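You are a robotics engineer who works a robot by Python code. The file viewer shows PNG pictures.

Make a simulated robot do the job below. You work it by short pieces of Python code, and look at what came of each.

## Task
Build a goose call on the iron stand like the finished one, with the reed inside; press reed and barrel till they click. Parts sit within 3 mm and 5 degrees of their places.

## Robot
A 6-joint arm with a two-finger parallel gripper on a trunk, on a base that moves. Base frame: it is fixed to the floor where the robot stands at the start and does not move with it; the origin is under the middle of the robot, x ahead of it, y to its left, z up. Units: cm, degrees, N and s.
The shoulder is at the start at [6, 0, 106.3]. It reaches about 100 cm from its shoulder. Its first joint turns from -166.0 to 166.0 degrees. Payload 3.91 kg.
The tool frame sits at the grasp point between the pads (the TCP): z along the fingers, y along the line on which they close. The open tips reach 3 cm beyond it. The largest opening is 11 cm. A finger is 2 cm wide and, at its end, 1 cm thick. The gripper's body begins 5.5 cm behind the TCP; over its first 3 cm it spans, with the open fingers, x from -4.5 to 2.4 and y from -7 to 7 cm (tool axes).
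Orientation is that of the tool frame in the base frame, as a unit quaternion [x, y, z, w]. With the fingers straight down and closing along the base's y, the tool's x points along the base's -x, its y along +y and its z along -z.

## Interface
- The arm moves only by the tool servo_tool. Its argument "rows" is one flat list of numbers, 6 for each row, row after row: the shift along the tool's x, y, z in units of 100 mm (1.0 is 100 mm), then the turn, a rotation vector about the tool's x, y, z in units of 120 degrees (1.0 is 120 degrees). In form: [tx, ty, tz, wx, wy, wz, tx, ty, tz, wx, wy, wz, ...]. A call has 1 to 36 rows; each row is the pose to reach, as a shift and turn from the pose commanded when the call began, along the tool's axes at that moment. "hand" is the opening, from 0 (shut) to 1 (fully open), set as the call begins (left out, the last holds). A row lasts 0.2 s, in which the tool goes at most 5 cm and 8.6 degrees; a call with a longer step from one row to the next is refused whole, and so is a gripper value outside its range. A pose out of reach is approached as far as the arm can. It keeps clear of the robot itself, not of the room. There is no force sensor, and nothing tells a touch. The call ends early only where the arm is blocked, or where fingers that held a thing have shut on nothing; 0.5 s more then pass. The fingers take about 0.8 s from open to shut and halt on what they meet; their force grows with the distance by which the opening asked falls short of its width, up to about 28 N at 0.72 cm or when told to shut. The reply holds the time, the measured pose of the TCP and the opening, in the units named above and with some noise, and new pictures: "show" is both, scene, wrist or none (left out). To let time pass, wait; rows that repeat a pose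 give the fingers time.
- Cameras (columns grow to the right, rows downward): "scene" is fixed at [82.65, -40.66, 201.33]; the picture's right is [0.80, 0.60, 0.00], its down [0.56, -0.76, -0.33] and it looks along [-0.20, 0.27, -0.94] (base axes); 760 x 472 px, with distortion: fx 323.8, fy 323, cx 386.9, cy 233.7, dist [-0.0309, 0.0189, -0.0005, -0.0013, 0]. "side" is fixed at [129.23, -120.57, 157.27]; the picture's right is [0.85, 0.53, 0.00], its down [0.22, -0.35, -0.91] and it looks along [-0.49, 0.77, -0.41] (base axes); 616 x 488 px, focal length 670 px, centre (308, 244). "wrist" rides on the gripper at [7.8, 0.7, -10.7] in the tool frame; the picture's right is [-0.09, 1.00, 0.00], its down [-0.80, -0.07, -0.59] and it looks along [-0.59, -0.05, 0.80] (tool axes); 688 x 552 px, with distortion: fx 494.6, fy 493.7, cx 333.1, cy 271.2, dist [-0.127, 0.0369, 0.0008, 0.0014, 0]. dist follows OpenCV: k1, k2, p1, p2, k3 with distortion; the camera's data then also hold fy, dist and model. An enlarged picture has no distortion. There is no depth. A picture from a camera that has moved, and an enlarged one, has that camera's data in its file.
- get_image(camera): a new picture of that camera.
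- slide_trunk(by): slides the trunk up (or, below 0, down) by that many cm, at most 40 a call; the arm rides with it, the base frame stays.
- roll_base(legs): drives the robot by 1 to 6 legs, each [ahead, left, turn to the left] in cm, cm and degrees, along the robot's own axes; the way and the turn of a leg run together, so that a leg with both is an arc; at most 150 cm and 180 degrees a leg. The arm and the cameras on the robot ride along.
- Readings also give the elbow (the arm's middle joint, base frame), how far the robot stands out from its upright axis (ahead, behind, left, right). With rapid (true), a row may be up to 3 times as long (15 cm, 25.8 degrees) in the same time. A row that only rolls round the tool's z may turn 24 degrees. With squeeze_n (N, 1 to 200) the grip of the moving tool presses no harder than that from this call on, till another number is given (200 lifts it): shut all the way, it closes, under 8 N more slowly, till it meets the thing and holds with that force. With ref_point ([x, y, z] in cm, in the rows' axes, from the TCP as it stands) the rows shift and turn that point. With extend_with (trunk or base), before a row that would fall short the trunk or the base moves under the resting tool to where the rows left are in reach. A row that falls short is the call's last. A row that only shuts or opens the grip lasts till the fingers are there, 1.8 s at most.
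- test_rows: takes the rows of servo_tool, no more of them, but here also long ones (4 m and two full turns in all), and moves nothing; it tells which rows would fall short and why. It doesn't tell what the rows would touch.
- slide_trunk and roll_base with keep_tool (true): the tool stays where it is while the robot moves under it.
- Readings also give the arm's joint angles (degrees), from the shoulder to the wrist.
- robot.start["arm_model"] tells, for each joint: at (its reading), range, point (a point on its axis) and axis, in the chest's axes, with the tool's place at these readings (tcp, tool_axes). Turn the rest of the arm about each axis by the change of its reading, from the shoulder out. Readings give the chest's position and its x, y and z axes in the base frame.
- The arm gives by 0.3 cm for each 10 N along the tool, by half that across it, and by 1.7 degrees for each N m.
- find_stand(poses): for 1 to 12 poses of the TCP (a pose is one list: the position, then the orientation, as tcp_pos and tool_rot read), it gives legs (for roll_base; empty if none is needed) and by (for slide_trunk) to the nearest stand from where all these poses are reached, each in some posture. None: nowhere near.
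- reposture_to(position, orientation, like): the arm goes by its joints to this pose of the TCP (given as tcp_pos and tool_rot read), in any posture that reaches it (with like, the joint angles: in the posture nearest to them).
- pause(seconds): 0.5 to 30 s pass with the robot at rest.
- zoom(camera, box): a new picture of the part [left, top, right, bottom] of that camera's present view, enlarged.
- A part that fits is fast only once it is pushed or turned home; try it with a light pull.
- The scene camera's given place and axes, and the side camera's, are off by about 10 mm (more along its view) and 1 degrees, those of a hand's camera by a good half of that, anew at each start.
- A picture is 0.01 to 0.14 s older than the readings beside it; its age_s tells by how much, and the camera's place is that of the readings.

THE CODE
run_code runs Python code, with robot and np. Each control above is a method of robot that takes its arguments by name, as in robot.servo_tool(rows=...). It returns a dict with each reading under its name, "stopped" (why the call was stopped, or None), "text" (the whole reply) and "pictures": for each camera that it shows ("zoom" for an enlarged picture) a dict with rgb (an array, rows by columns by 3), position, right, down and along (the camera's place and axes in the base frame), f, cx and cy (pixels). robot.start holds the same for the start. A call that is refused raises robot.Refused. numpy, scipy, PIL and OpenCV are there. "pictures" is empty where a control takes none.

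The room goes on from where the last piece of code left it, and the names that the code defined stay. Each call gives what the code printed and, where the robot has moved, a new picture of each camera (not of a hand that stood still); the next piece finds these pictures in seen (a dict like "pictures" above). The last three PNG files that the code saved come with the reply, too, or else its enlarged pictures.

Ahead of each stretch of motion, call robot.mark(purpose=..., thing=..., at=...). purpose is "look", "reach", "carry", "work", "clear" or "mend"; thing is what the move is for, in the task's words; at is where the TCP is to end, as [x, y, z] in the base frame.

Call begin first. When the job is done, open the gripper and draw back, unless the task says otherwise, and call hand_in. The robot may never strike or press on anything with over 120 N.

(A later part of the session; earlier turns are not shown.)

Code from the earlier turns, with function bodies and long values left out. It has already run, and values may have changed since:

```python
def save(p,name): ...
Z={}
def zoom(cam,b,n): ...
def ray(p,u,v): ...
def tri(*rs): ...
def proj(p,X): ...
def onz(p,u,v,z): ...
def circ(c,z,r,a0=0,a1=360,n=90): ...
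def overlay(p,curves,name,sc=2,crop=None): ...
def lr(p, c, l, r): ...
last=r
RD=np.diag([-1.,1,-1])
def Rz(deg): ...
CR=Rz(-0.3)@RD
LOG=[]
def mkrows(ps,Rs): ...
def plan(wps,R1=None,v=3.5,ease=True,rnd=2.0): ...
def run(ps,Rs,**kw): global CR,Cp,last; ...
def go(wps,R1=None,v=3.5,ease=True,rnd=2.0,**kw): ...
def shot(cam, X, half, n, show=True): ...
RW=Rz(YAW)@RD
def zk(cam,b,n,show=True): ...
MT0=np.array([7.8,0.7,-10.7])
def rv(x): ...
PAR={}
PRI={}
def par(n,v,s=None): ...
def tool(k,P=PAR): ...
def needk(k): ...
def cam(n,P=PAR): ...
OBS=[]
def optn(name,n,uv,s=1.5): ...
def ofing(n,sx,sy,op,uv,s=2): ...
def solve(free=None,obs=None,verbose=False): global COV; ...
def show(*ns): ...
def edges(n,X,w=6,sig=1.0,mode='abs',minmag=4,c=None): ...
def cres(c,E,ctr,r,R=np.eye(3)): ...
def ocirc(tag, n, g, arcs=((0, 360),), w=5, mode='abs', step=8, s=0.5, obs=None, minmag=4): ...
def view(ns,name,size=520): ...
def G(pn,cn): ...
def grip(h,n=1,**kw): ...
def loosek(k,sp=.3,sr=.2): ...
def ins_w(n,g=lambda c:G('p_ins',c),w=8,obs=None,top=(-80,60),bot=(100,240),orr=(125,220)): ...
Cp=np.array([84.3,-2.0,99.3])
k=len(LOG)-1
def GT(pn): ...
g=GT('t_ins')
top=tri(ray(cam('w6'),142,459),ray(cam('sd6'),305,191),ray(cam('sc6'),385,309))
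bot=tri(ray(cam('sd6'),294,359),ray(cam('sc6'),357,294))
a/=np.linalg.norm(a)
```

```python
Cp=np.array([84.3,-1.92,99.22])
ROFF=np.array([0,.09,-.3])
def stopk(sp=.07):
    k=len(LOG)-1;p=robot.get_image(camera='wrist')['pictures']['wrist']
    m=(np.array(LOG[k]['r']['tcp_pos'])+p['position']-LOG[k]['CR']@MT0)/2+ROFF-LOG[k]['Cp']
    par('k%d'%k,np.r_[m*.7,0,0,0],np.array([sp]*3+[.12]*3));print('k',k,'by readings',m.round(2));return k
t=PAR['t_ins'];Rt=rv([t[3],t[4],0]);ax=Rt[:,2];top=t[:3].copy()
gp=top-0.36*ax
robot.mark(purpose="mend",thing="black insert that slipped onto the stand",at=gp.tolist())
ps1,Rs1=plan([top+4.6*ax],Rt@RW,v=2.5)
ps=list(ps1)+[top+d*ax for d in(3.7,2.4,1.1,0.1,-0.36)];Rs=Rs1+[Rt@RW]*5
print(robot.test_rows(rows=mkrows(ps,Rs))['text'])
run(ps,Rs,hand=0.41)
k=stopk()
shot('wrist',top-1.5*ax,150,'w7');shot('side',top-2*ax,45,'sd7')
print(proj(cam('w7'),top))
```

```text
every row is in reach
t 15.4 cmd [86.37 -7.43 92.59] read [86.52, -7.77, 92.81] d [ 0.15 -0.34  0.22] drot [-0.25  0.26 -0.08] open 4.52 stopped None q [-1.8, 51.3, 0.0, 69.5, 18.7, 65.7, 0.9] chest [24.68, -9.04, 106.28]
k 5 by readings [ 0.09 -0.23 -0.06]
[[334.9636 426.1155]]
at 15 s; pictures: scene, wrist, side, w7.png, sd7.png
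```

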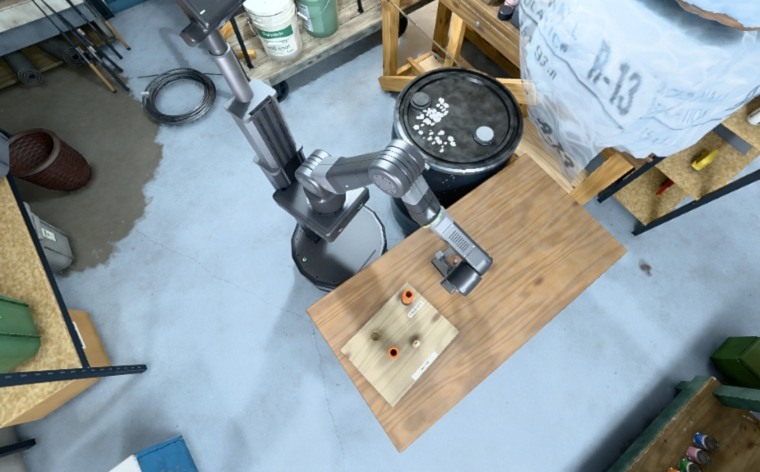

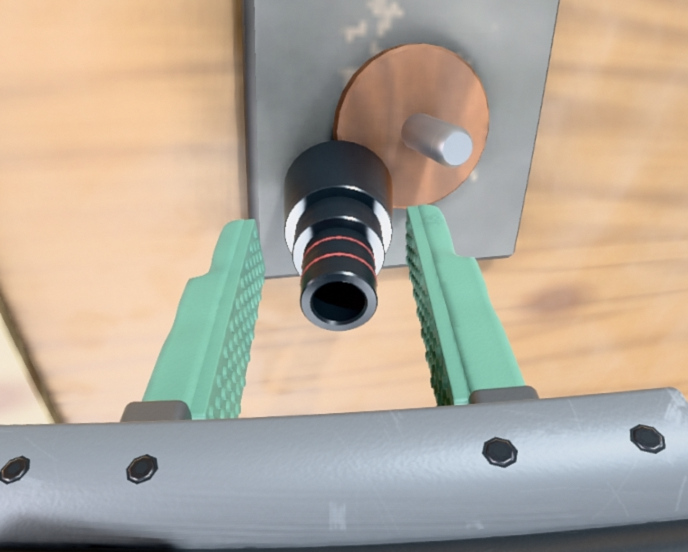

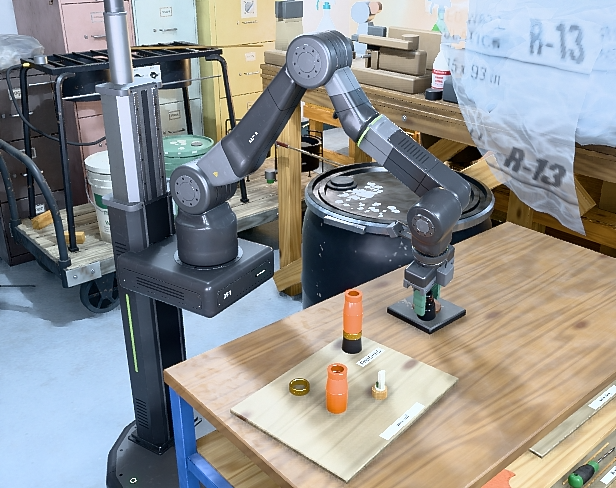

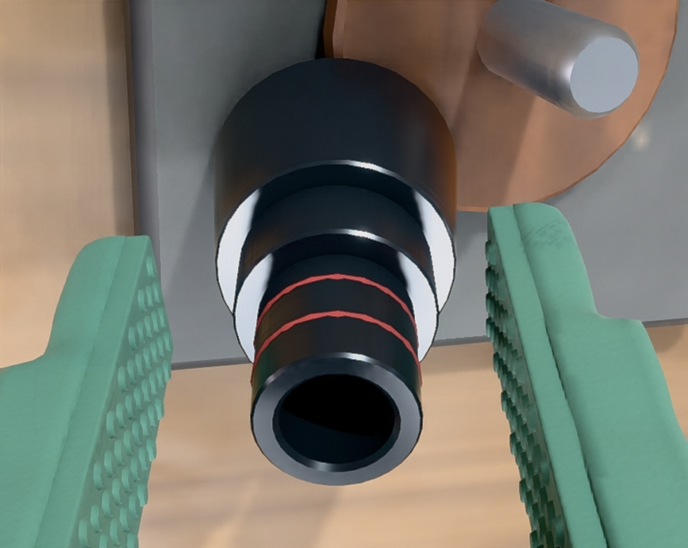

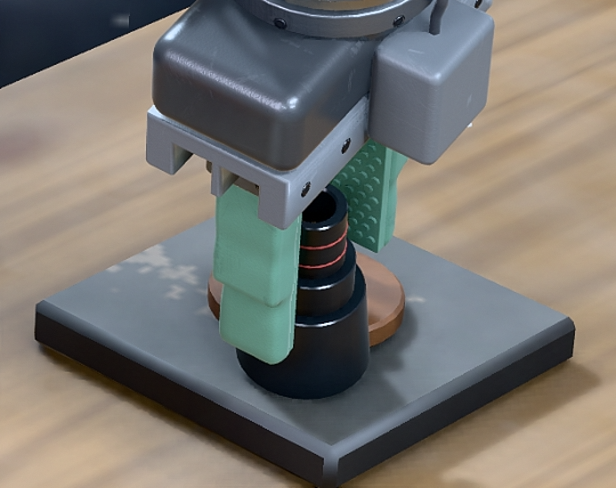

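```python
PRI['k5']=(PRI['k5'][0],np.array([.12]*3+[.25]*3))
optn('t_ins','w7',(337,420),4);optn('p_pin','w7',(604,74),2)
ofing('sd7',-1,1,4.52,(378,252),2)
solve(['k5'])
for w in(7,4):
    ins_w('w7',GT('t_ins'),w=w);solve(['k5'])
ocirc('s_top','w7',G('p_pin','s_top'),w=4,s=1)
ocirc('i_sh','s3',G('p_ins','i_sh'),[(30,55),(170,195)],w=4);ocirc('i_mid','s3',G('p_ins','i_mid'),[(30,60),(165,195)],w=4)
ocirc('i_sh','w2',G('p_ins','i_sh'),[(-90,-65),(50,75)],w=6);ocirc('i_mid','w2',G('p_ins','i_mid'),[(-75,-60),(42,58)],w=6)
ocirc('i_sh','w6',GT('t_ins')('i_sh'),[(20,50),(-140,-120)],w=6);ocirc('i_mid','w6',GT('t_ins')('i_mid'),[(20,50),(-140,-120)],w=6)
solve(verbose=True);show('wrist','k5','t_ins','p_pin','i_sh','i_mid','i_bot')
p_,R_=tool(5);t=PAR['t_ins'];print('top in tool',R_.T@(t[:3]-p_),'axis',R_.T@rv([t[3],t[4],0])[:,2])
```

```text
cost 48.6 875
cost 53.8 931
cost 52.9 931
  big p_ins w2 [-0.4  2.5]
  big l1 s3 [2.5 0.2]
  big p_ins w3 [0.5 2.6]
  big i_mid w2 [-0.2 -3.8 -0.  -0.5]
  big i_sh w6 [0.8 1.  1.8 0.7]
cost 78.7 1083
wrist [0.587 0.138 0.413 0.189 0.436 0.342] [0.029 0.023 0.045 0.059 0.083 0.076]
k5 [ 0.09  -0.194 -0.034 -0.048  0.014 -0.029] [0.042 0.047 0.047 0.128 0.132 0.156]
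t_ins [86.402 -7.541 92.937 17.177  5.722] [0.041 0.047 0.053 0.114 0.113]
p_pin [84.464 -2.275 90.051] [0.044 0.052 0.058]
i_sh [-3.43   1.708] [0.02  0.006]
i_mid [-2.173  1.368] [0.017 0.005]
i_bot [-6.368  2.002] [0.018 0.006]
top in tool [ 0.1156  0.1741 -0.3316] axis [-0.002  -0.0009 -1.    ]
at 15 s; pictures: none, as the robot has not moved
```

```python
tg=Cp+CR@[0.1,0.17,-0.03]
run([tg]*4,[CR.copy()]*4,hand=0)
stopk();zk('wrist',[190,110,490,350],'w8')
robot.mark(purpose="mend",thing="black insert, lifted upright",at=[86.0,-5.9,94.6])
go([[86.0,-5.9,94.6]],RW,v=1.0)
stopk();zk('wrist',[190,110,490,350],'w9');shot('side',Cp-[0,0,4],45,'sd9');
```

```text
t 16.5 cmd [86.3  -7.26 92.68] read [86.38, -7.51, 93.04] d [ 0.08 -0.25  0.36] drot [-0.14  0.25 -0.08] open 2.61 stopped None q [-2.1, 51.0, 0.0, 69.8, 18.8, 65.7, 1.1] chest [24.68, -9.04, 106.28]
k 6 by readings [ 0.07 -0.12  0.1 ]
t 17.7 cmd [86.  -5.9 94.6] read [86.09, -6.17, 94.91] d [ 0.09 -0.27  0.31] drot [-0.1   0.24 -0.02] open 2.61 stopped None q [-10.1, 46.6, 0.0, 76.6, 0.0, 57.1, 18.0] chest [24.66, -9.0, 106.28]
k 7 by readings [ 0.13 -0.09  0.08]
at 18 s; pictures: scene, wrist, side, w8.png, w9.png, sd9.png
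```

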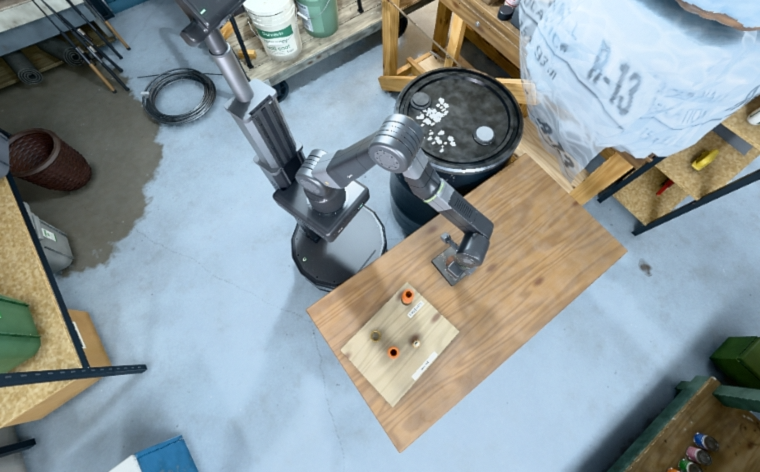

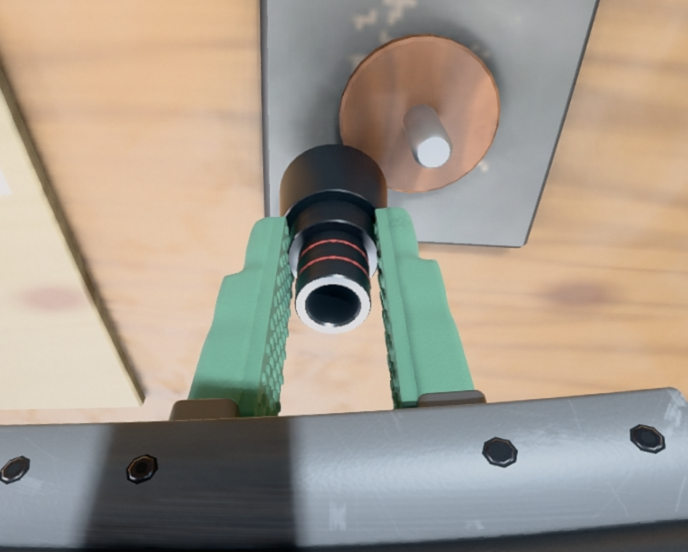

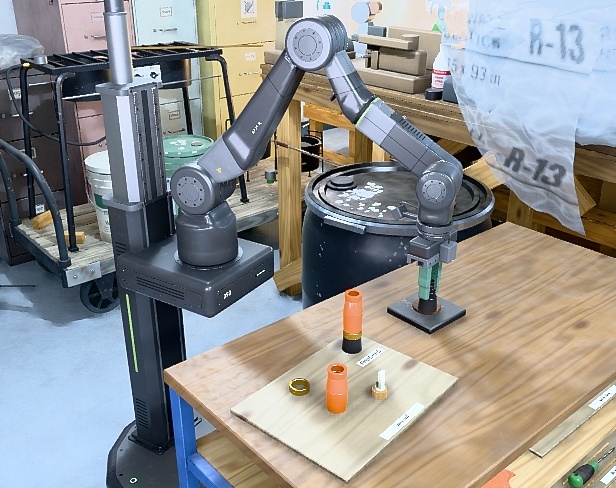

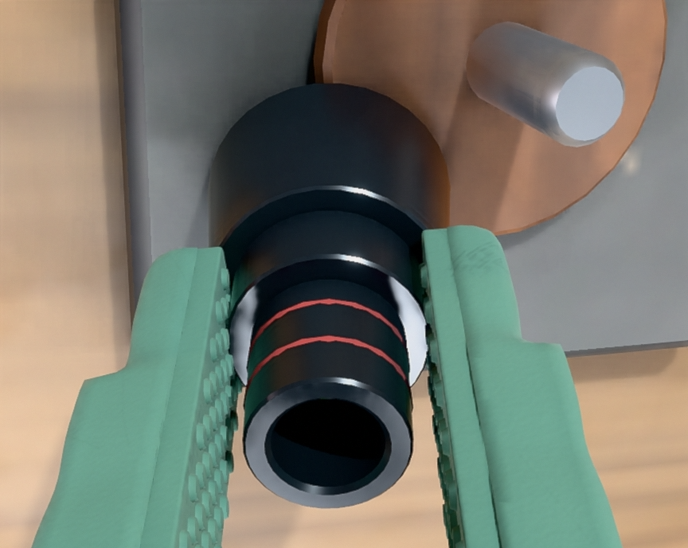

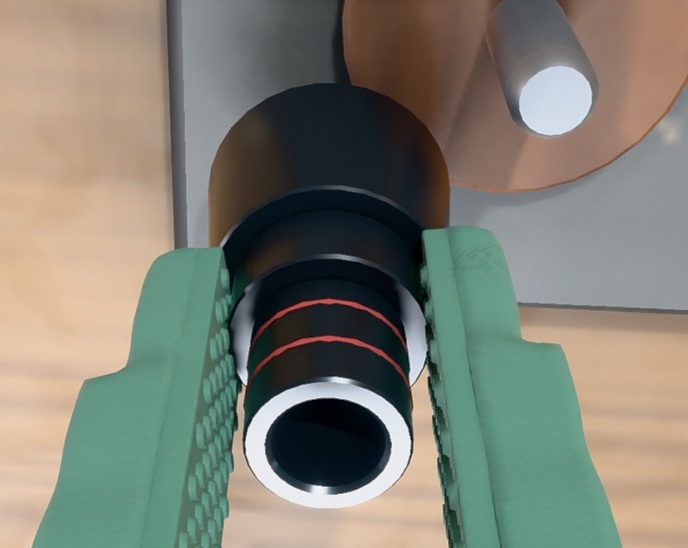

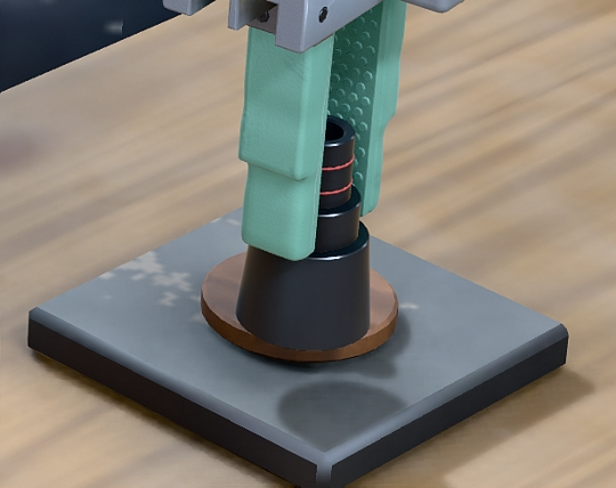

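```python
def GH(hn,k):
    # thing held: hn = its top in tool axes and its tilt
    def mk(cn):
        def g(P):
            p_,R_=tool(k,P);R=R_@rv([P[hn][3],P[hn][4],0])@RW.T
            return p_+R_@P[hn][:3]+R@[0,0,P[cn][0]],P[cn][1],R
        return g
    return mk
zk('wrist',[320,20,520,200],'w9s',False)
par('h_ins',[0.0,0,-0.3,0,0],np.array([.3,.05,.3,1,2]))
optn('p_pin','w9',(556,101),2)
solve(['k7'])
for w in(10,4):
    ins_w('w9',GH('h_ins',7),w=w);solve(['h_ins'])
ocirc('s_top','w9s',G('p_pin','s_top'),w=5,s=1);ocirc('s_disc','w9s',G('p_pin','s_disc'),[(-20,70)],w=5,s=1)
gg=GH('h_ins',7)
ocirc('i_bot','sd9',gg('i_bot'),[(-145,10)],w=4)
for o in('i_o1','i_o2'): ocirc(o,'sd9',gg(o),[(-55,0)],w=6,mode='red')
solve(verbose=True);show('wrist','k7','h_ins','p_pin','s_disc')
view(['w9','w9s','sd9'],'v.png')
print('foot',gg('i_bot')(PAR)[0],'Cp',Cp)
```

```text
cost 72.3 1012
cost 75.1 1066
cost 74.9 1066
  big p_ins w2 [-0.4  2.6]
  big l1 s3 [2.6 0.2]
  big p_ins w3 [0.5 2.7]
  big i_mid w2 [-0.1 -3.8  0.  -0.5]
  big i_sh w6 [0.7 1.  1.8 0.8]
cost 92.0 1244
wrist [0.585 0.144 0.415 0.204 0.433 0.358] [0.028 0.022 0.044 0.057 0.081 0.076]
k7 [-0.003 -0.044  0.059 -0.051  0.117  0.012] [0.037 0.04  0.039 0.1   0.1   0.111]
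h_ins [-0.071 -0.001 -0.19   0.003  0.235] [0.017 0.009 0.039 0.094 0.104]
p_pin [84.497 -2.28  90.049] [0.039 0.043 0.053]
s_disc [-3.031  2.942] [0.04 0.02]
foot [86.029  -5.9566 88.4816] Cp [86.  -5.9 94.6]
at 18 s; pictures: v.png
```

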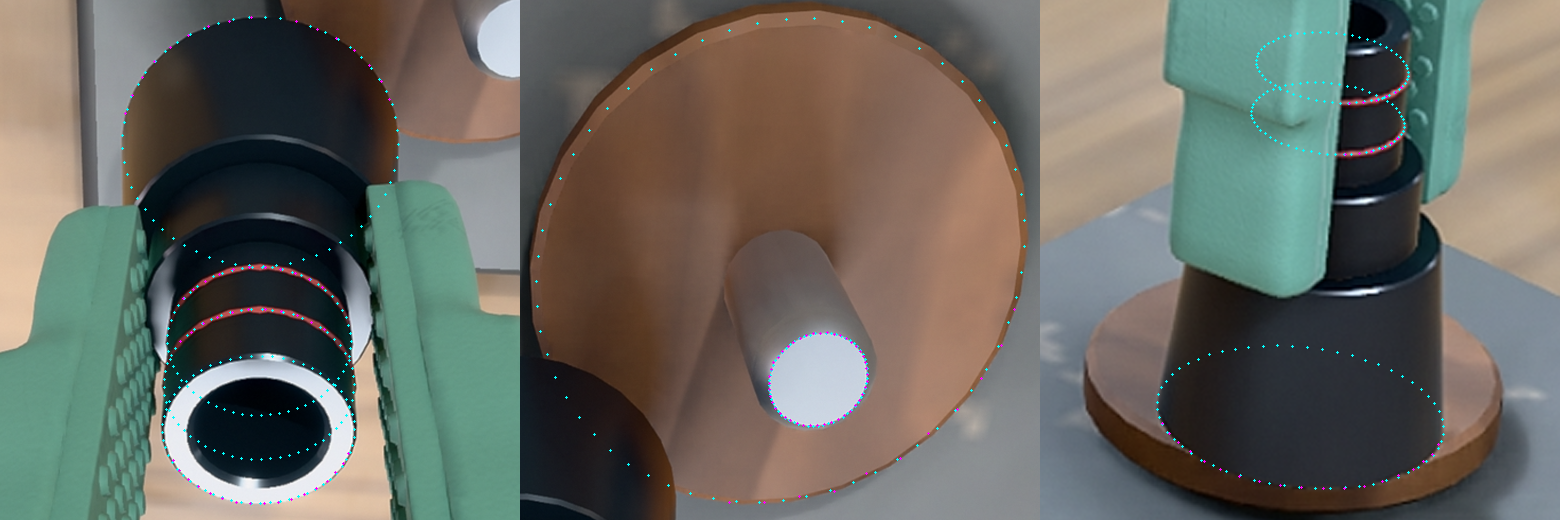

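```python
robot.mark(purpose="carry",thing="black insert onto the iron stand",at=[84.47,-2.22,93.15])
go([[86,-5.9,97.5],[84.47,-2.22,97.8],[84.47,-2.22,96.6]],v=1.8,rnd=1.3)
k=stopk()
zk('wrist',[200,40,460,250],'w10');shot('side',Cp-[0,0,6],42,'sd10');shot('scene',PAR['p_pin'],32,'sc10',False)
gg=GH('h_ins',k)
for w in(6,4):
    ocirc('i_bot','sd10',gg('i_bot'),[(-145,10)],w=w)
    for o in('i_o1','i_o2'): ocirc(o,'sd10',gg(o),[(-55,0)],w=w+2,mode='red')
    ocirc('s_disc','w10',G('p_pin','s_disc'),[(55,100),(-110,-70)],w=w,s=1)
    solve(['k%d'%k])
show('k%d'%k);print('foot',gg('i_bot')(PAR)[0],'pin',PAR['p_pin'])
view(['w10','sd10'],'v.png')
```

```text
t 19.3 cmd [84.47 -2.22 96.6 ] read [84.57, -2.42, 96.68] d [ 0.1  -0.2   0.08] drot [ 0.02  0.34 -0.15] open 2.61 stopped None q [-14.2, 44.0, 0.0, 78.1, 0.2, 58.2, 22.0] chest [24.67, -9.0, 106.28]
k 8 by readings [ 0.13 -0.08 -0.2 ]
cost 93.5 1193
cost 86.4 1193
k8 [ 0.08  -0.07  -0.162  0.045  0.032 -0.   ] [0.012 0.02  0.012 0.107 0.1   0.12 ]
foot [84.5908 -2.2925 90.2603] pin [84.4968 -2.2801 90.049 ]
at 19 s; pictures: scene, wrist, side, w10.png, sd10.png, v.png
```

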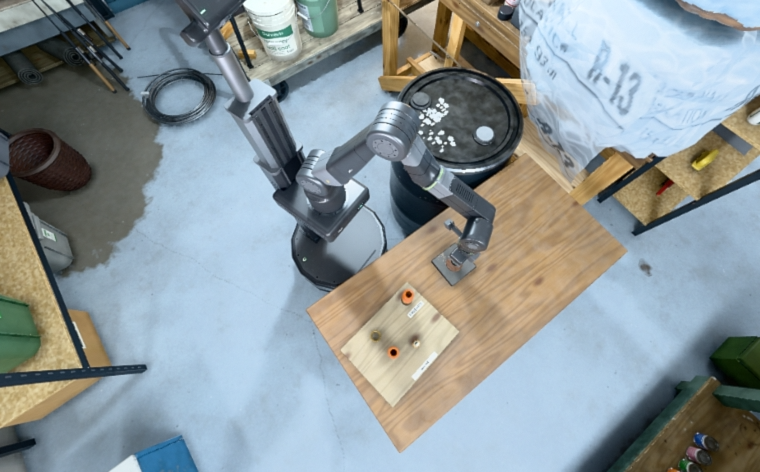

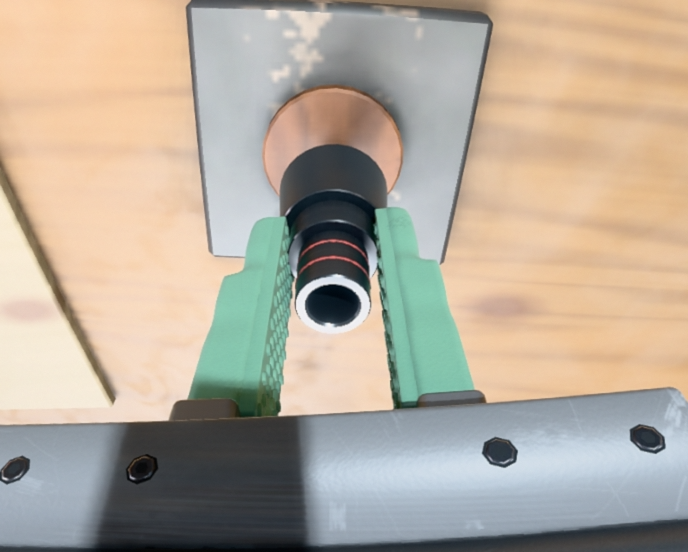

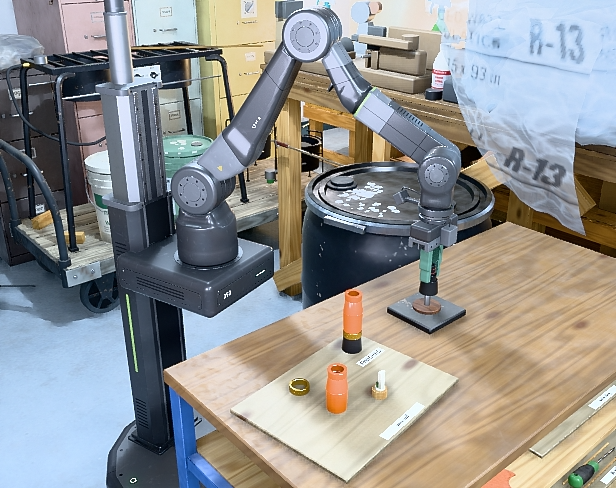

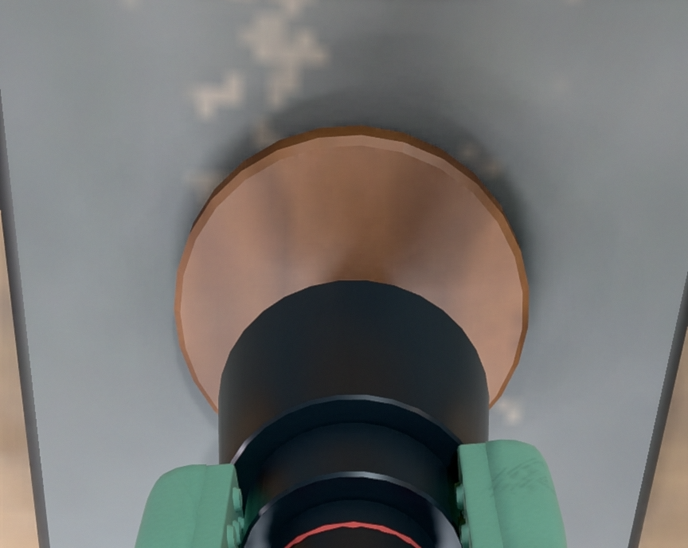

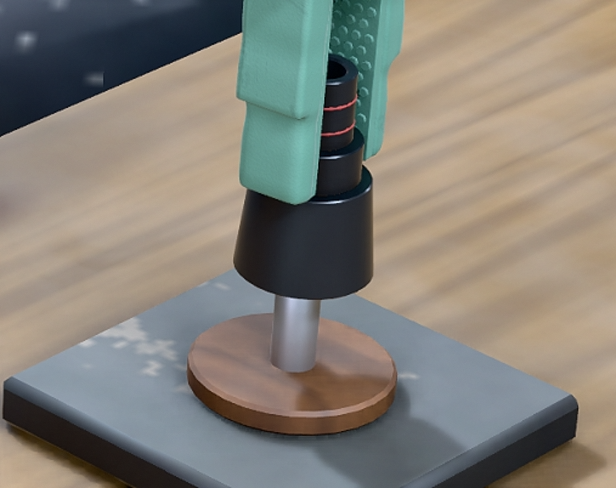

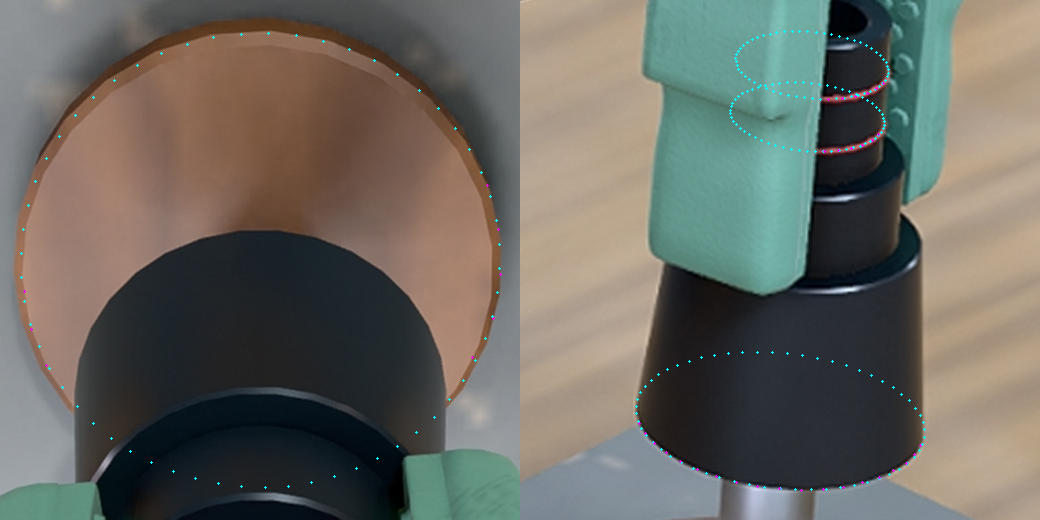

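```python
x,y=84.40,-2.20
run([np.array([x,y,z]) for z in(96.5,96.2,95.8,95.2,94.5,93.9,93.45,93.2)],[RW]*8)
k=stopk()
zk('wrist',[190,110,490,350],'w11');shot('side',Cp-[0,0,3],42,'sd11')
gg=GH('h_ins',k)
for w in(7,4):
    ocirc('i_bot','sd11',gg('i_bot'),[(-145,10)],w=w)
    for o in('i_o1','i_o2'): ocirc(o,'sd11',gg(o),[(-55,0)],w=w+2,mode='red')
    ocirc('s_disc','w11',G('p_pin','s_disc'),[(60,100),(-110,-75)],w=w,s=1.5)
    solve(['k%d'%k])
show('k%d'%k);print('foot',gg('i_bot')(PAR)[0],'pin',PAR['p_pin'])
```

```text
t 21.4 cmd [84.4 -2.2 93.2] read [84.38, -2.37, 93.59] d [-0.02 -0.17  0.39] drot [-0.1   0.24 -0.02] open 2.61 stopped None q [-14.2, 46.6, 0.0, 79.5, 0.1, 54.2, 22.0] chest [24.67, -8.99, 106.28]
k 9 by readings [ 0.08 -0.08  0.13]
cost 95.6 1232
cost 90.1 1231
k9 [-0.006 -0.015  0.066  0.019  0.01   0.   ] [0.012 0.018 0.012 0.112 0.104 0.12 ]
foot [84.4368 -2.2203 87.0887] pin [84.4968 -2.2801 90.049 ]
at 21 s; pictures: scene, wrist, side, w11.png, sd11.png
```

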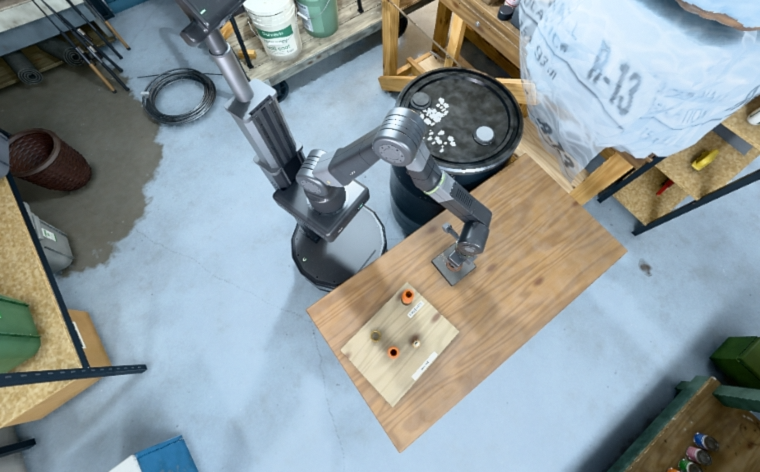

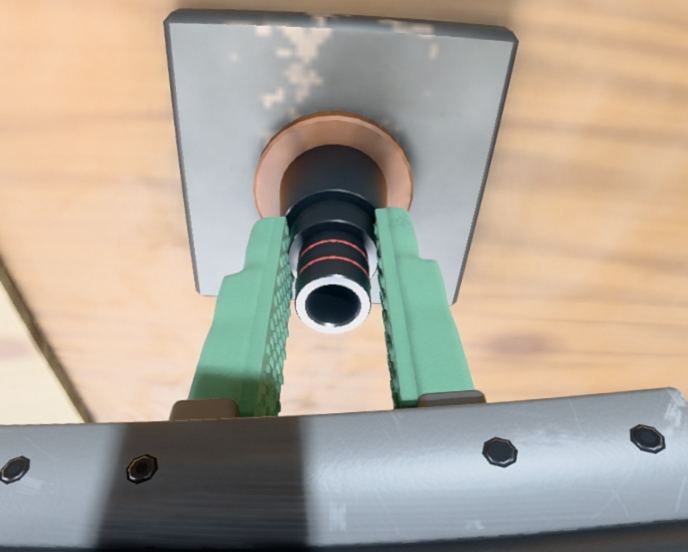

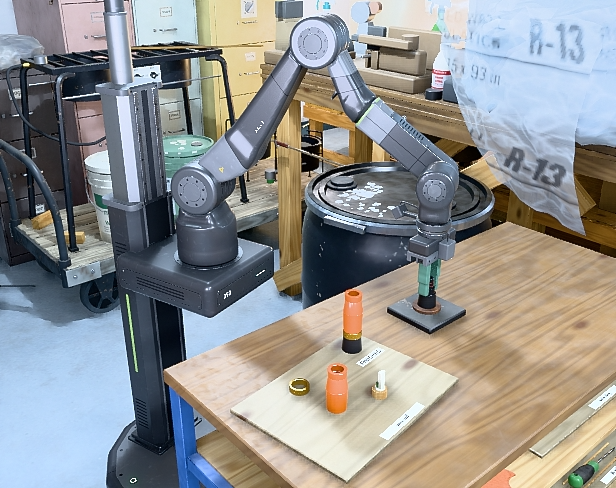

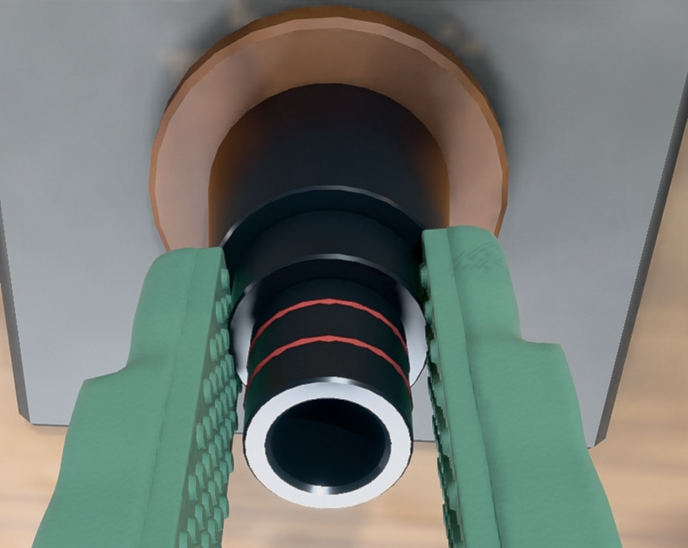

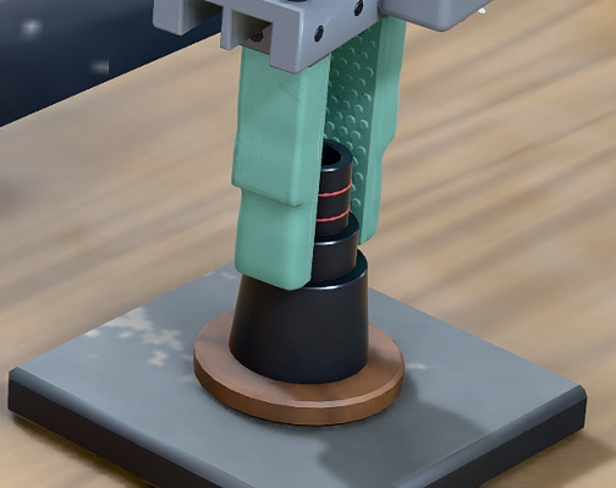

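```python
save(Z['w3r'],'w3r.png')
zk('side',[356,364,404,402],'sr1');zk('scene',[403,335,429,351],'cr1');
```

```text
at 21 s; pictures: w3r.png, sr1.png, cr1.png
```

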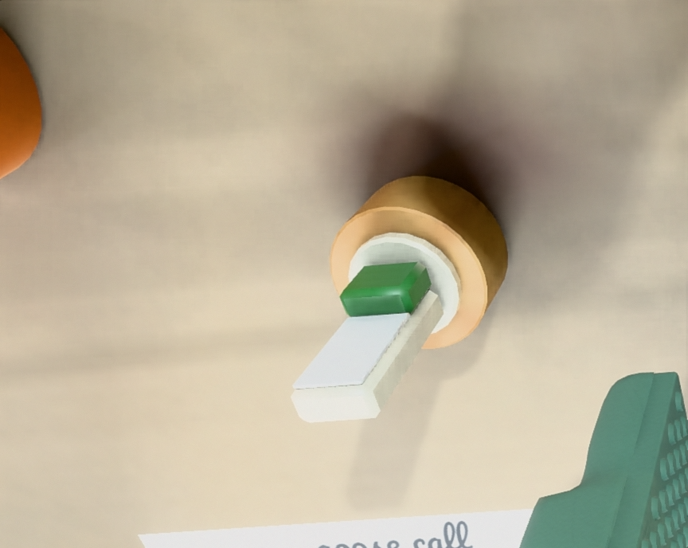

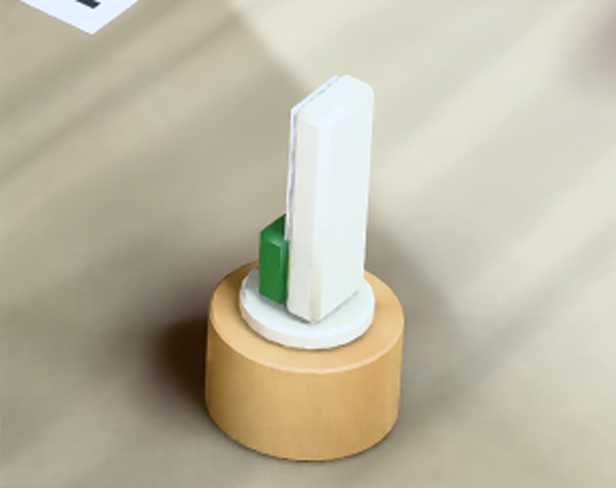

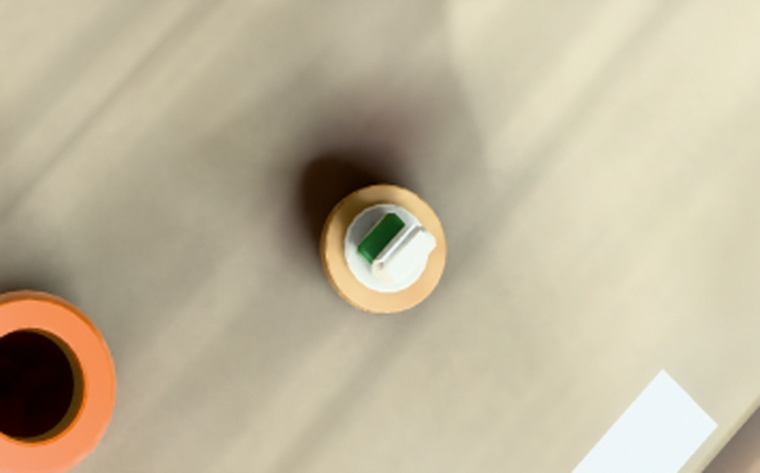

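```python
OBS[:]=[o for o in OBS if o[0]!='p_col']
par('r_top',[0,.9],np.array([.005,.1]));par('r_bot',[-.2,.9],np.array([.05,.1]))
par('p_cup',PAR['p_col']-[0,0,.2]);par('c_top',[-.03,1.3],np.array([.005,.1]));par('c_bot',[-1.5,1.3],.2)
OBS.append(('rr',None,lambda P,c:(P['r_top'][1]-P['r_bot'][1])/.005))
for w in(10,5):
    for n in('w2r','w3r'):
        ww=w if n=='w2r' else w*.6
        ocirc('r_bot',n,G('p_col','r_bot'),[(60,205)],w=ww,s=1)
        ocirc('c_bot',n,G('p_cup','c_bot'),[(60,205)],w=ww,s=1)
    ocirc('r_bot','sr1',G('p_col','r_bot'),[(-145,10)],w=w*.6,s=1)
    ocirc('r_top','sr1',G('p_col','r_top'),[(28,48),(165,200)],w=w*.5,s=1)
    ocirc('c_bot','sr1',G('p_cup','c_bot'),[(-145,10)],w=w*.6,s=1)
    ocirc('r_top','cr1',G('p_col','r_top'),[(110,370)],w=w*.5,s=1)
    ocirc('c_top','cr1',G('p_cup','c_top'),[(-40,130)],w=w*.5,s=1)
    ocirc('c_top','sr1',G('p_cup','c_top'),[(28,60),(160,200)],w=w*.5,s=1)
    solve(['p_col','p_cup','r_top','r_bot','c_top','c_bot'])
show('p_col','p_cup','r_top','r_bot','c_top','c_bot')
view(['w2r','w3r','sr1','cr1'],'v.png',420)
a=tri(ray(cam('w2r'),162,433),ray(cam('w3r'),294,389),ray(cam('sr1'),293,110));b=tri(ray(cam('w2r'),289,424),ray(cam('w3r'),363,385),ray(cam('sr1'),337,76))
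print(a,b,np.degrees(np.arctan2(*(b[0]-a[0])[[1,0]]))-90)
z=(a[0][2]+b[0][2])/2
for n,p1,p2 in(('w2r',(162,433),(289,424)),('w2r',(187,500),(310,490)),('w3r',(306,422),(374,419))):
    a=onz(cam(n),*p1,z);b=onz(cam(n),*p2,z);print(a,b,np.degrees(np.arctan2(*(b-a)[[1,0]]))-90)
```

```text
cost 106.9 1404
cost 102.1 1404
p_col [ 89.116 -33.591  87.288] [0.005 0.005 0.018]
p_cup [ 89.122 -33.588  87.051] [0.006 0.006 0.022]
r_top [-0.     0.898] [0.005 0.006]
r_bot [-0.182  0.898] [0.023 0.006]
c_top [-0.03   1.296] [0.005 0.009]
c_bot [-1.456  1.309] [0.025 0.009]
(array([ 89.015 , -34.088 ,  90.5643]), [0.03, 0.02, 0.01]) (array([ 89.1722, -33.0942,  90.5717]), [0.03, 0.02, 0.02]) -8.985714571836269
[ 89.0229 -34.0558  90.568 ] [ 89.1801 -33.0686  90.568 ] -9.051456086807065
[ 89.5868 -34.1258  90.568 ] [ 89.7303 -33.1485  90.568 ] -8.349218891632418
[ 89.563  -34.2347  90.568 ] [ 89.7444 -33.2407  90.568 ] -10.34433807215828
at 21 s; pictures: v.png
```

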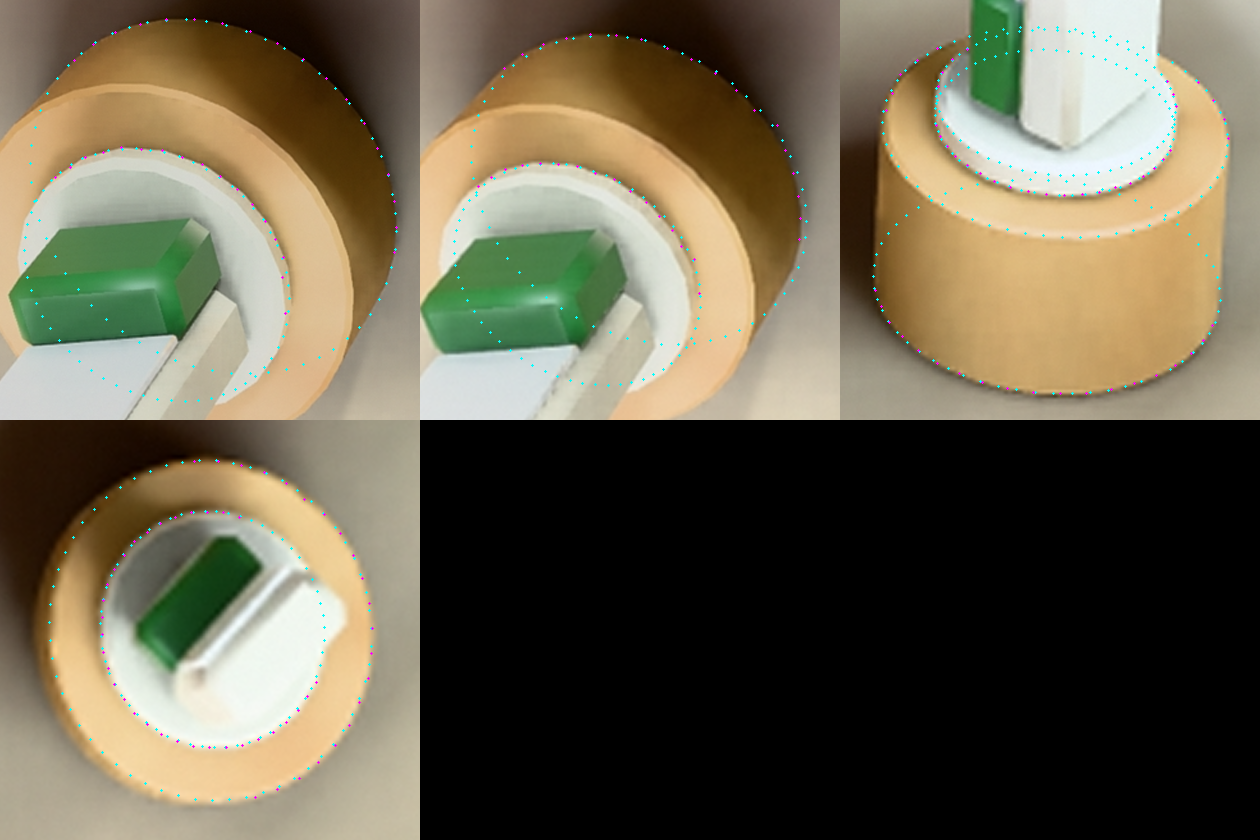

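```python
CR=rv([-0.06,0.18,-0.04])@CR;Cp=Cp+[0.03,-0.05,0]
RW=Rz(-9)@RD
robot.mark(purpose="clear",thing="black insert on the stand",at=[84.45,-2.25,98.0])
grip(0.37)
go([[84.45,-2.25,98.2]],RW,v=3.0)
k=stopk();zk('wrist',[220,50,450,235],'w12',False);shot('side',[84.5,-2.3,91],42,'sd12',False);k12=k
gr=np.array([89.26,-33.61,90.58])
robot.mark(purpose="reach",thing="reed",at=gr.tolist())
go([gr+[0,0,6.5],gr],v=4.2,rnd=3,hand=0.28)
k=stopk();zk('wrist',[240,160,420,304],'w13');shot('side',gr-[0,0,2],40,'sd13');k13=k
zk('wrist',[0,0,240,190],'w13b',False)
save(Z['w12'],'w12.png')
```

```text
t 22.3 cmd [84.43 -2.25 93.2 ] read [84.34, -2.42, 93.5] d [-0.09 -0.17  0.3 ] drot [-0.03  0.17 -0.11] open 4.08 stopped None q [-14.3, 46.6, 0.0, 79.5, 0.1, 54.2, 22.2] chest [24.66, -8.99, 106.28]
t 23.8 cmd [84.45 -2.25 98.2 ] read [84.26, -2.51, 98.42] d [-0.19 -0.26  0.22] drot [-0.22  0.13  0.05] open 4.08 stopped None q [-14.2, 42.2, 0.0, 78.0, -0.3, 59.9, 23.1] chest [24.66, -8.99, 106.28]
k 11 by readings [-0.11 -0.19 -0.1 ]
t 27.2 cmd [ 89.26 -33.61  90.58] read [89.54, -33.83, 91.12] d [ 0.28 -0.22  0.54] drot [ 0.1  -0.24  0.05] open 3.11 stopped None q [16.6, 58.3, 0.0, 59.8, 0.1, 61.6, -7.9] chest [24.61, -9.2, 106.26]
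k 12 by readings [ 0.28 -0.1   0.22]
at 27 s; pictures: scene, wrist, side, w13.png, sd13.png, w12.png
```

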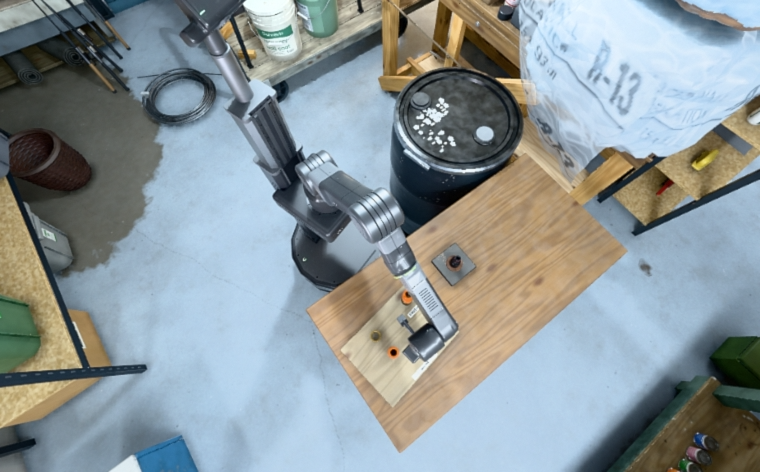

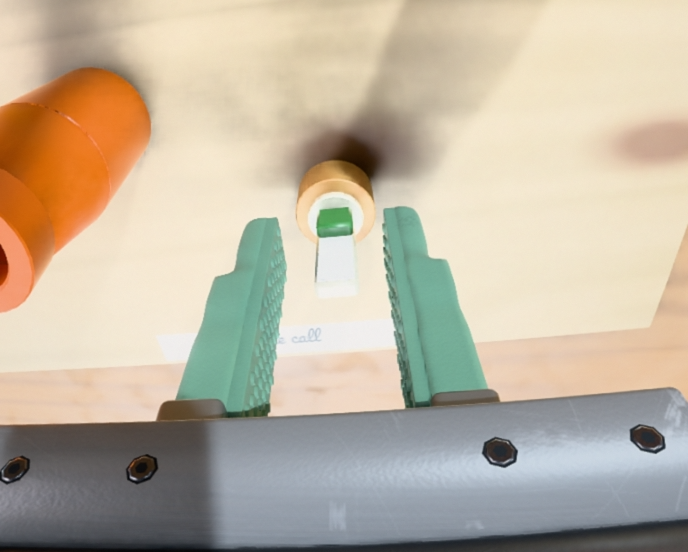

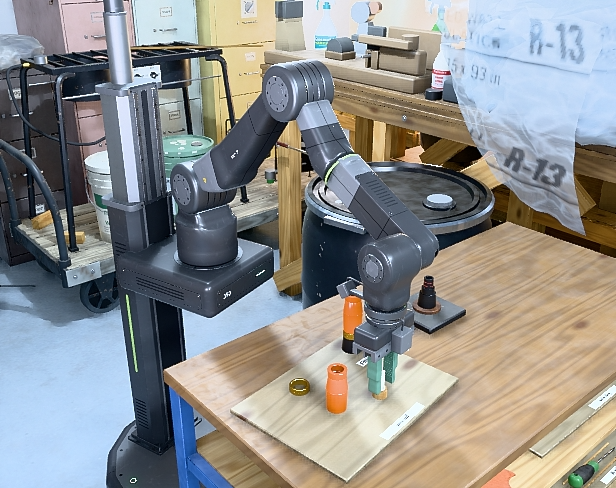

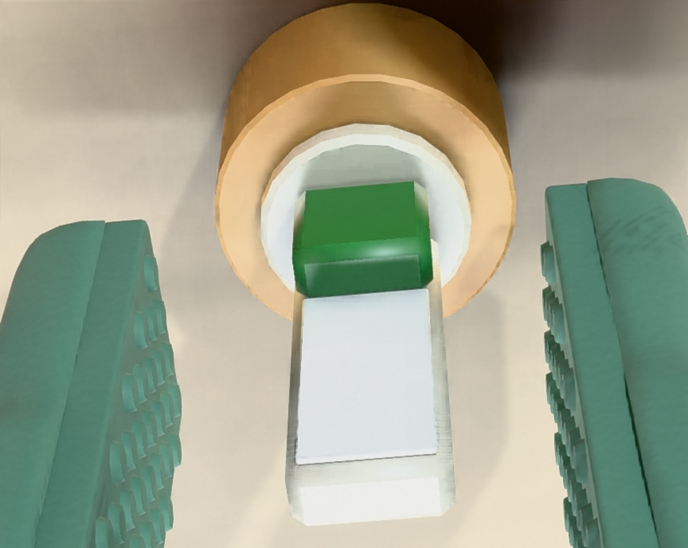

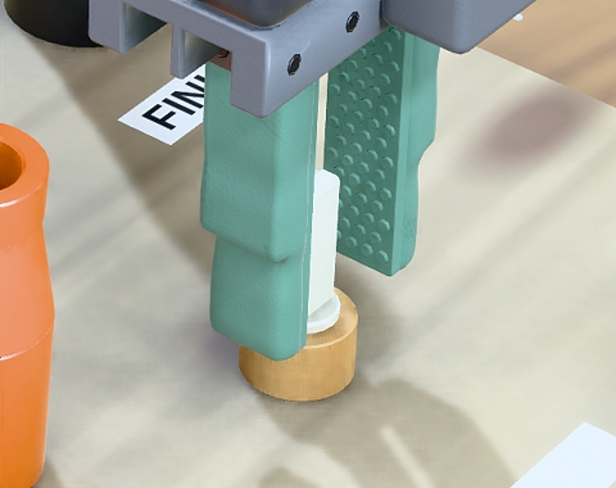

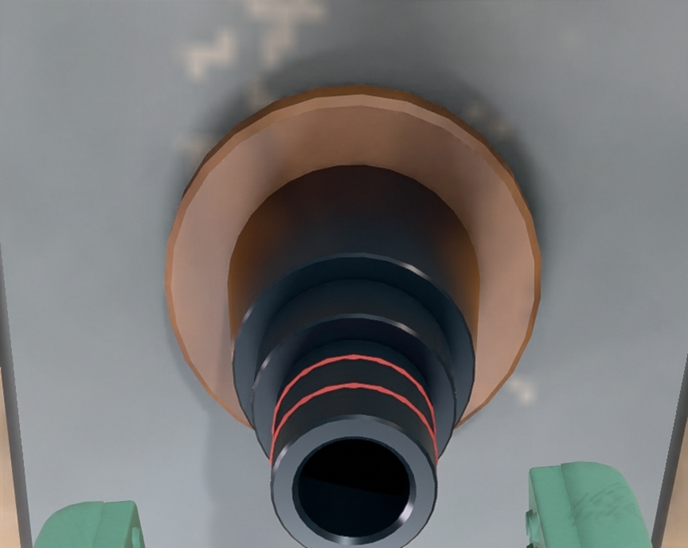

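```python
for k in(k12,k13): PRI['k%d'%k]=(PRI['k%d'%k][0],np.array([.12]*3+[.2]*3))
ofing('sd13',-1,1,3.11,(391,277),1.5);ofing('sd13',-1,-1,3.11,(307,345),3)
K='k%d'%k13
solve([K])
for w in(9,4):
    ocirc('r_bot','w13',G('p_col','r_bot'),[(90,250)],w=w,s=1);ocirc('c_top','w13',G('p_cup','c_top'),[(30,75),(-95,-50)],w=w,s=1);ocirc('r_top','w13',G('p_col','r_top'),[(40,75),(-95,-60)],w=w,s=1)
    solve([K])
# the insert on the stand
par('q_ins',[84.44,-2.22,93.45]);gq=lambda c:G('q_ins',c)
ofing('sd12',-1,1,4.08,proj(cam('sd12'),tool(k12)[0]+tool(k12)[1]@[-.98,2.11,3])[0],6)
for w in(8,4):
    ins_w('sd12',gq,w=4,top=(30,195),bot=(-145,10),orr=(-135,0));solve(['q_ins'])
    ins_w('w12',gq,w=w,top=(-95,75));solve(['k%d'%k12])
OBS[:]=[o for o in OBS if not(o[0]=='fing' and o[1]=='sd12')]
shot('scene',[84.5,-2.3,90],30,'sc13',False)
ocirc('i_bot','sc13',gq('i_bot'),[(190,350)],w=4);ocirc('i_top','sc13',gq('i_top'),[(20,160)],w=4)
solve(verbose=True);show('wrist',K,'k%d'%k12,'p_col','q_ins','p_pin')
p_,R_=tool(k13);print('collar in tool',R_.T@(PAR['p_col']-p_))
view(['w13','w12','sd12','sc13'],'v.png',420)
```

```text
cost 102.1 1406
cost 167.2 1428
cost 115.1 1424
cost 124.9 1491
cost 128.1 1547
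cost 127.0 1541
cost 128.2 1547
  big p_ins w2 [-0.4  2.4]
  big l1 s3 [2.7 0.2]
  big p_ins w3 [0.5 2.6]
  big i_mid w2 [-0.3 -4.  -0.1 -0.5]
  big i_sh w6 [0.8 1.  1.8 0.8]
cost 133.9 1704
wrist [0.585 0.138 0.407 0.195 0.45  0.329] [0.025 0.02  0.041 0.053 0.075 0.071]
k12 [ 0.181 -0.091  0.174  0.028 -0.022  0.006] [0.041 0.045 0.046 0.196 0.198 0.198]
k11 [-0.028 -0.162 -0.119 -0.191  0.191 -0.   ] [0.036 0.036 0.044 0.081 0.097 0.2  ]
p_col [ 89.109 -33.591  87.308] [0.04  0.044 0.053]
q_ins [84.48  -2.265 93.475] [0.031 0.036 0.046]
p_pin [84.509 -2.286 90.056] [0.031 0.032 0.047]
collar in tool [0.3461 0.0548 3.4464]
at 27 s; pictures: v.png
```

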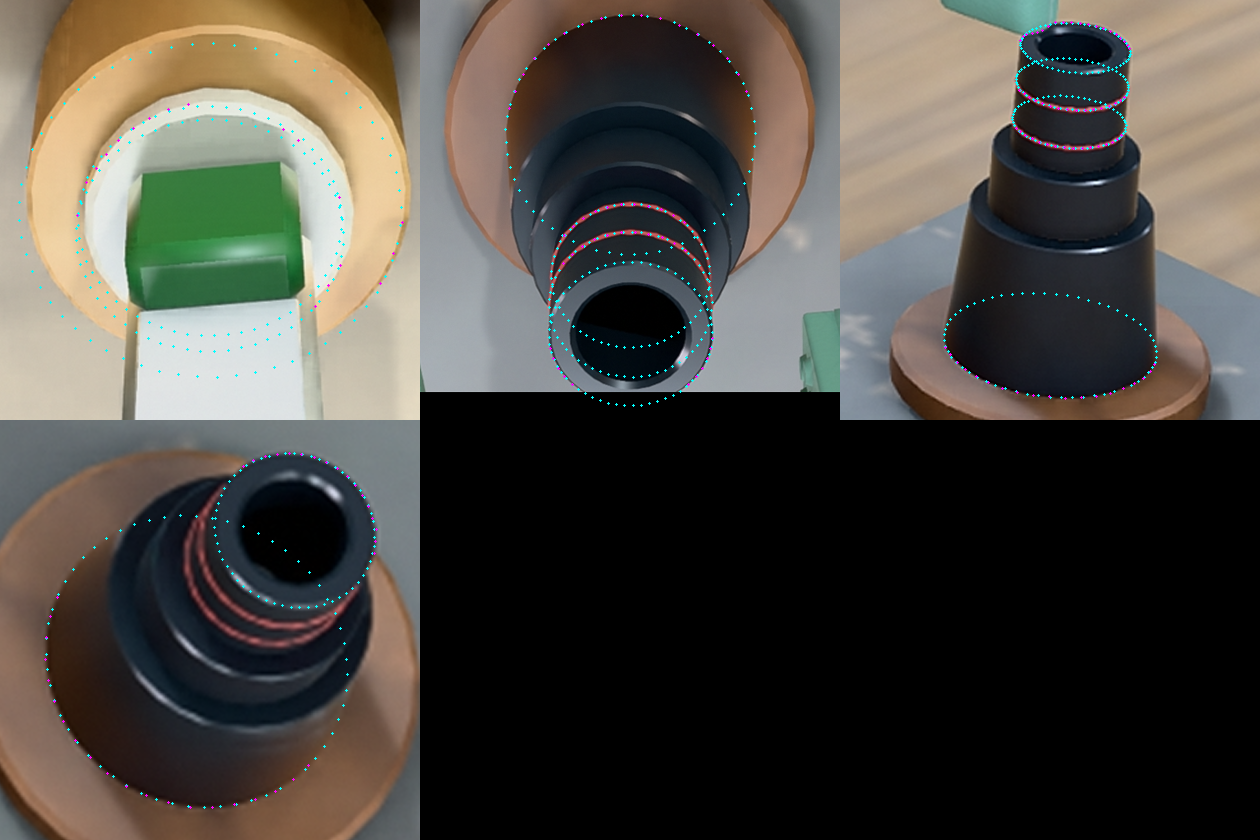

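```python
OBS[:]=[o for o in OBS if o[1]!='w13']
optn('p_col','w13',(366,228),3);solve([K])
for w in(5,4):
    ocirc('r_bot','w13',G('p_col','r_bot'),[(90,250)],w=w,s=1);ocirc('c_top','w13',G('p_cup','c_top'),[(30,75),(-95,-50)],w=w,s=1);ocirc('r_top','w13',G('p_col','r_top'),[(40,75),(-95,-60)],w=w,s=1)
    solve([K])
# corners of the thin reed blade
for nm,L in dict(bl=[('w2r',162,433),('w3r',294,389),('sr1',293,110),('w13',296,463)],br=[('w2r',289,424),('w3r',363,385),('sr1',337,76),('w13',438,454)]).items():
    par(nm,tri(*[ray(cam(n),u,v) for n,u,v in L])[0])
    for n,u,v in L: optn(nm,n,(u,v),2)
solve(verbose=True);show('wrist',K,'p_col','bl','br')
p_,R_=tool(k13);print('collar in tool',R_.T@(PAR['p_col']-p_),R_.T@(PAR['bl']-p_),R_.T@(PAR['br']-p_))
view(['w13'],'v.png',520)
```

```text
cost 112.7 1566
cost 121.2 1602
cost 118.5 1601
  big p_ins w2 [-0.4  2.4]
  big l1 s3 [2.7 0.2]
  big p_ins w3 [0.5 2.6]
  big i_mid w2 [-0.4 -4.  -0.1 -0.5]
  big i_sh w6 [0.8 1.1 1.9 0.9]
cost 131.4 1739
wrist [0.577 0.14  0.416 0.194 0.455 0.344] [0.025 0.02  0.041 0.053 0.075 0.071]
k12 [ 0.25  -0.16   0.234  0.053 -0.061  0.015] [0.041 0.045 0.043 0.154 0.166 0.197]
p_col [ 89.108 -33.58   87.298] [0.04  0.044 0.052]
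bl [ 89.016 -34.069  90.561] [0.042 0.046 0.053]
br [ 89.172 -33.072  90.574] [0.041 0.045 0.053]
collar in tool [0.4303 0.1215 3.516 ] [ 0.4419 -0.3729  0.2525] [0.4428 0.6366 0.2404]
at 27 s; pictures: v.png
```

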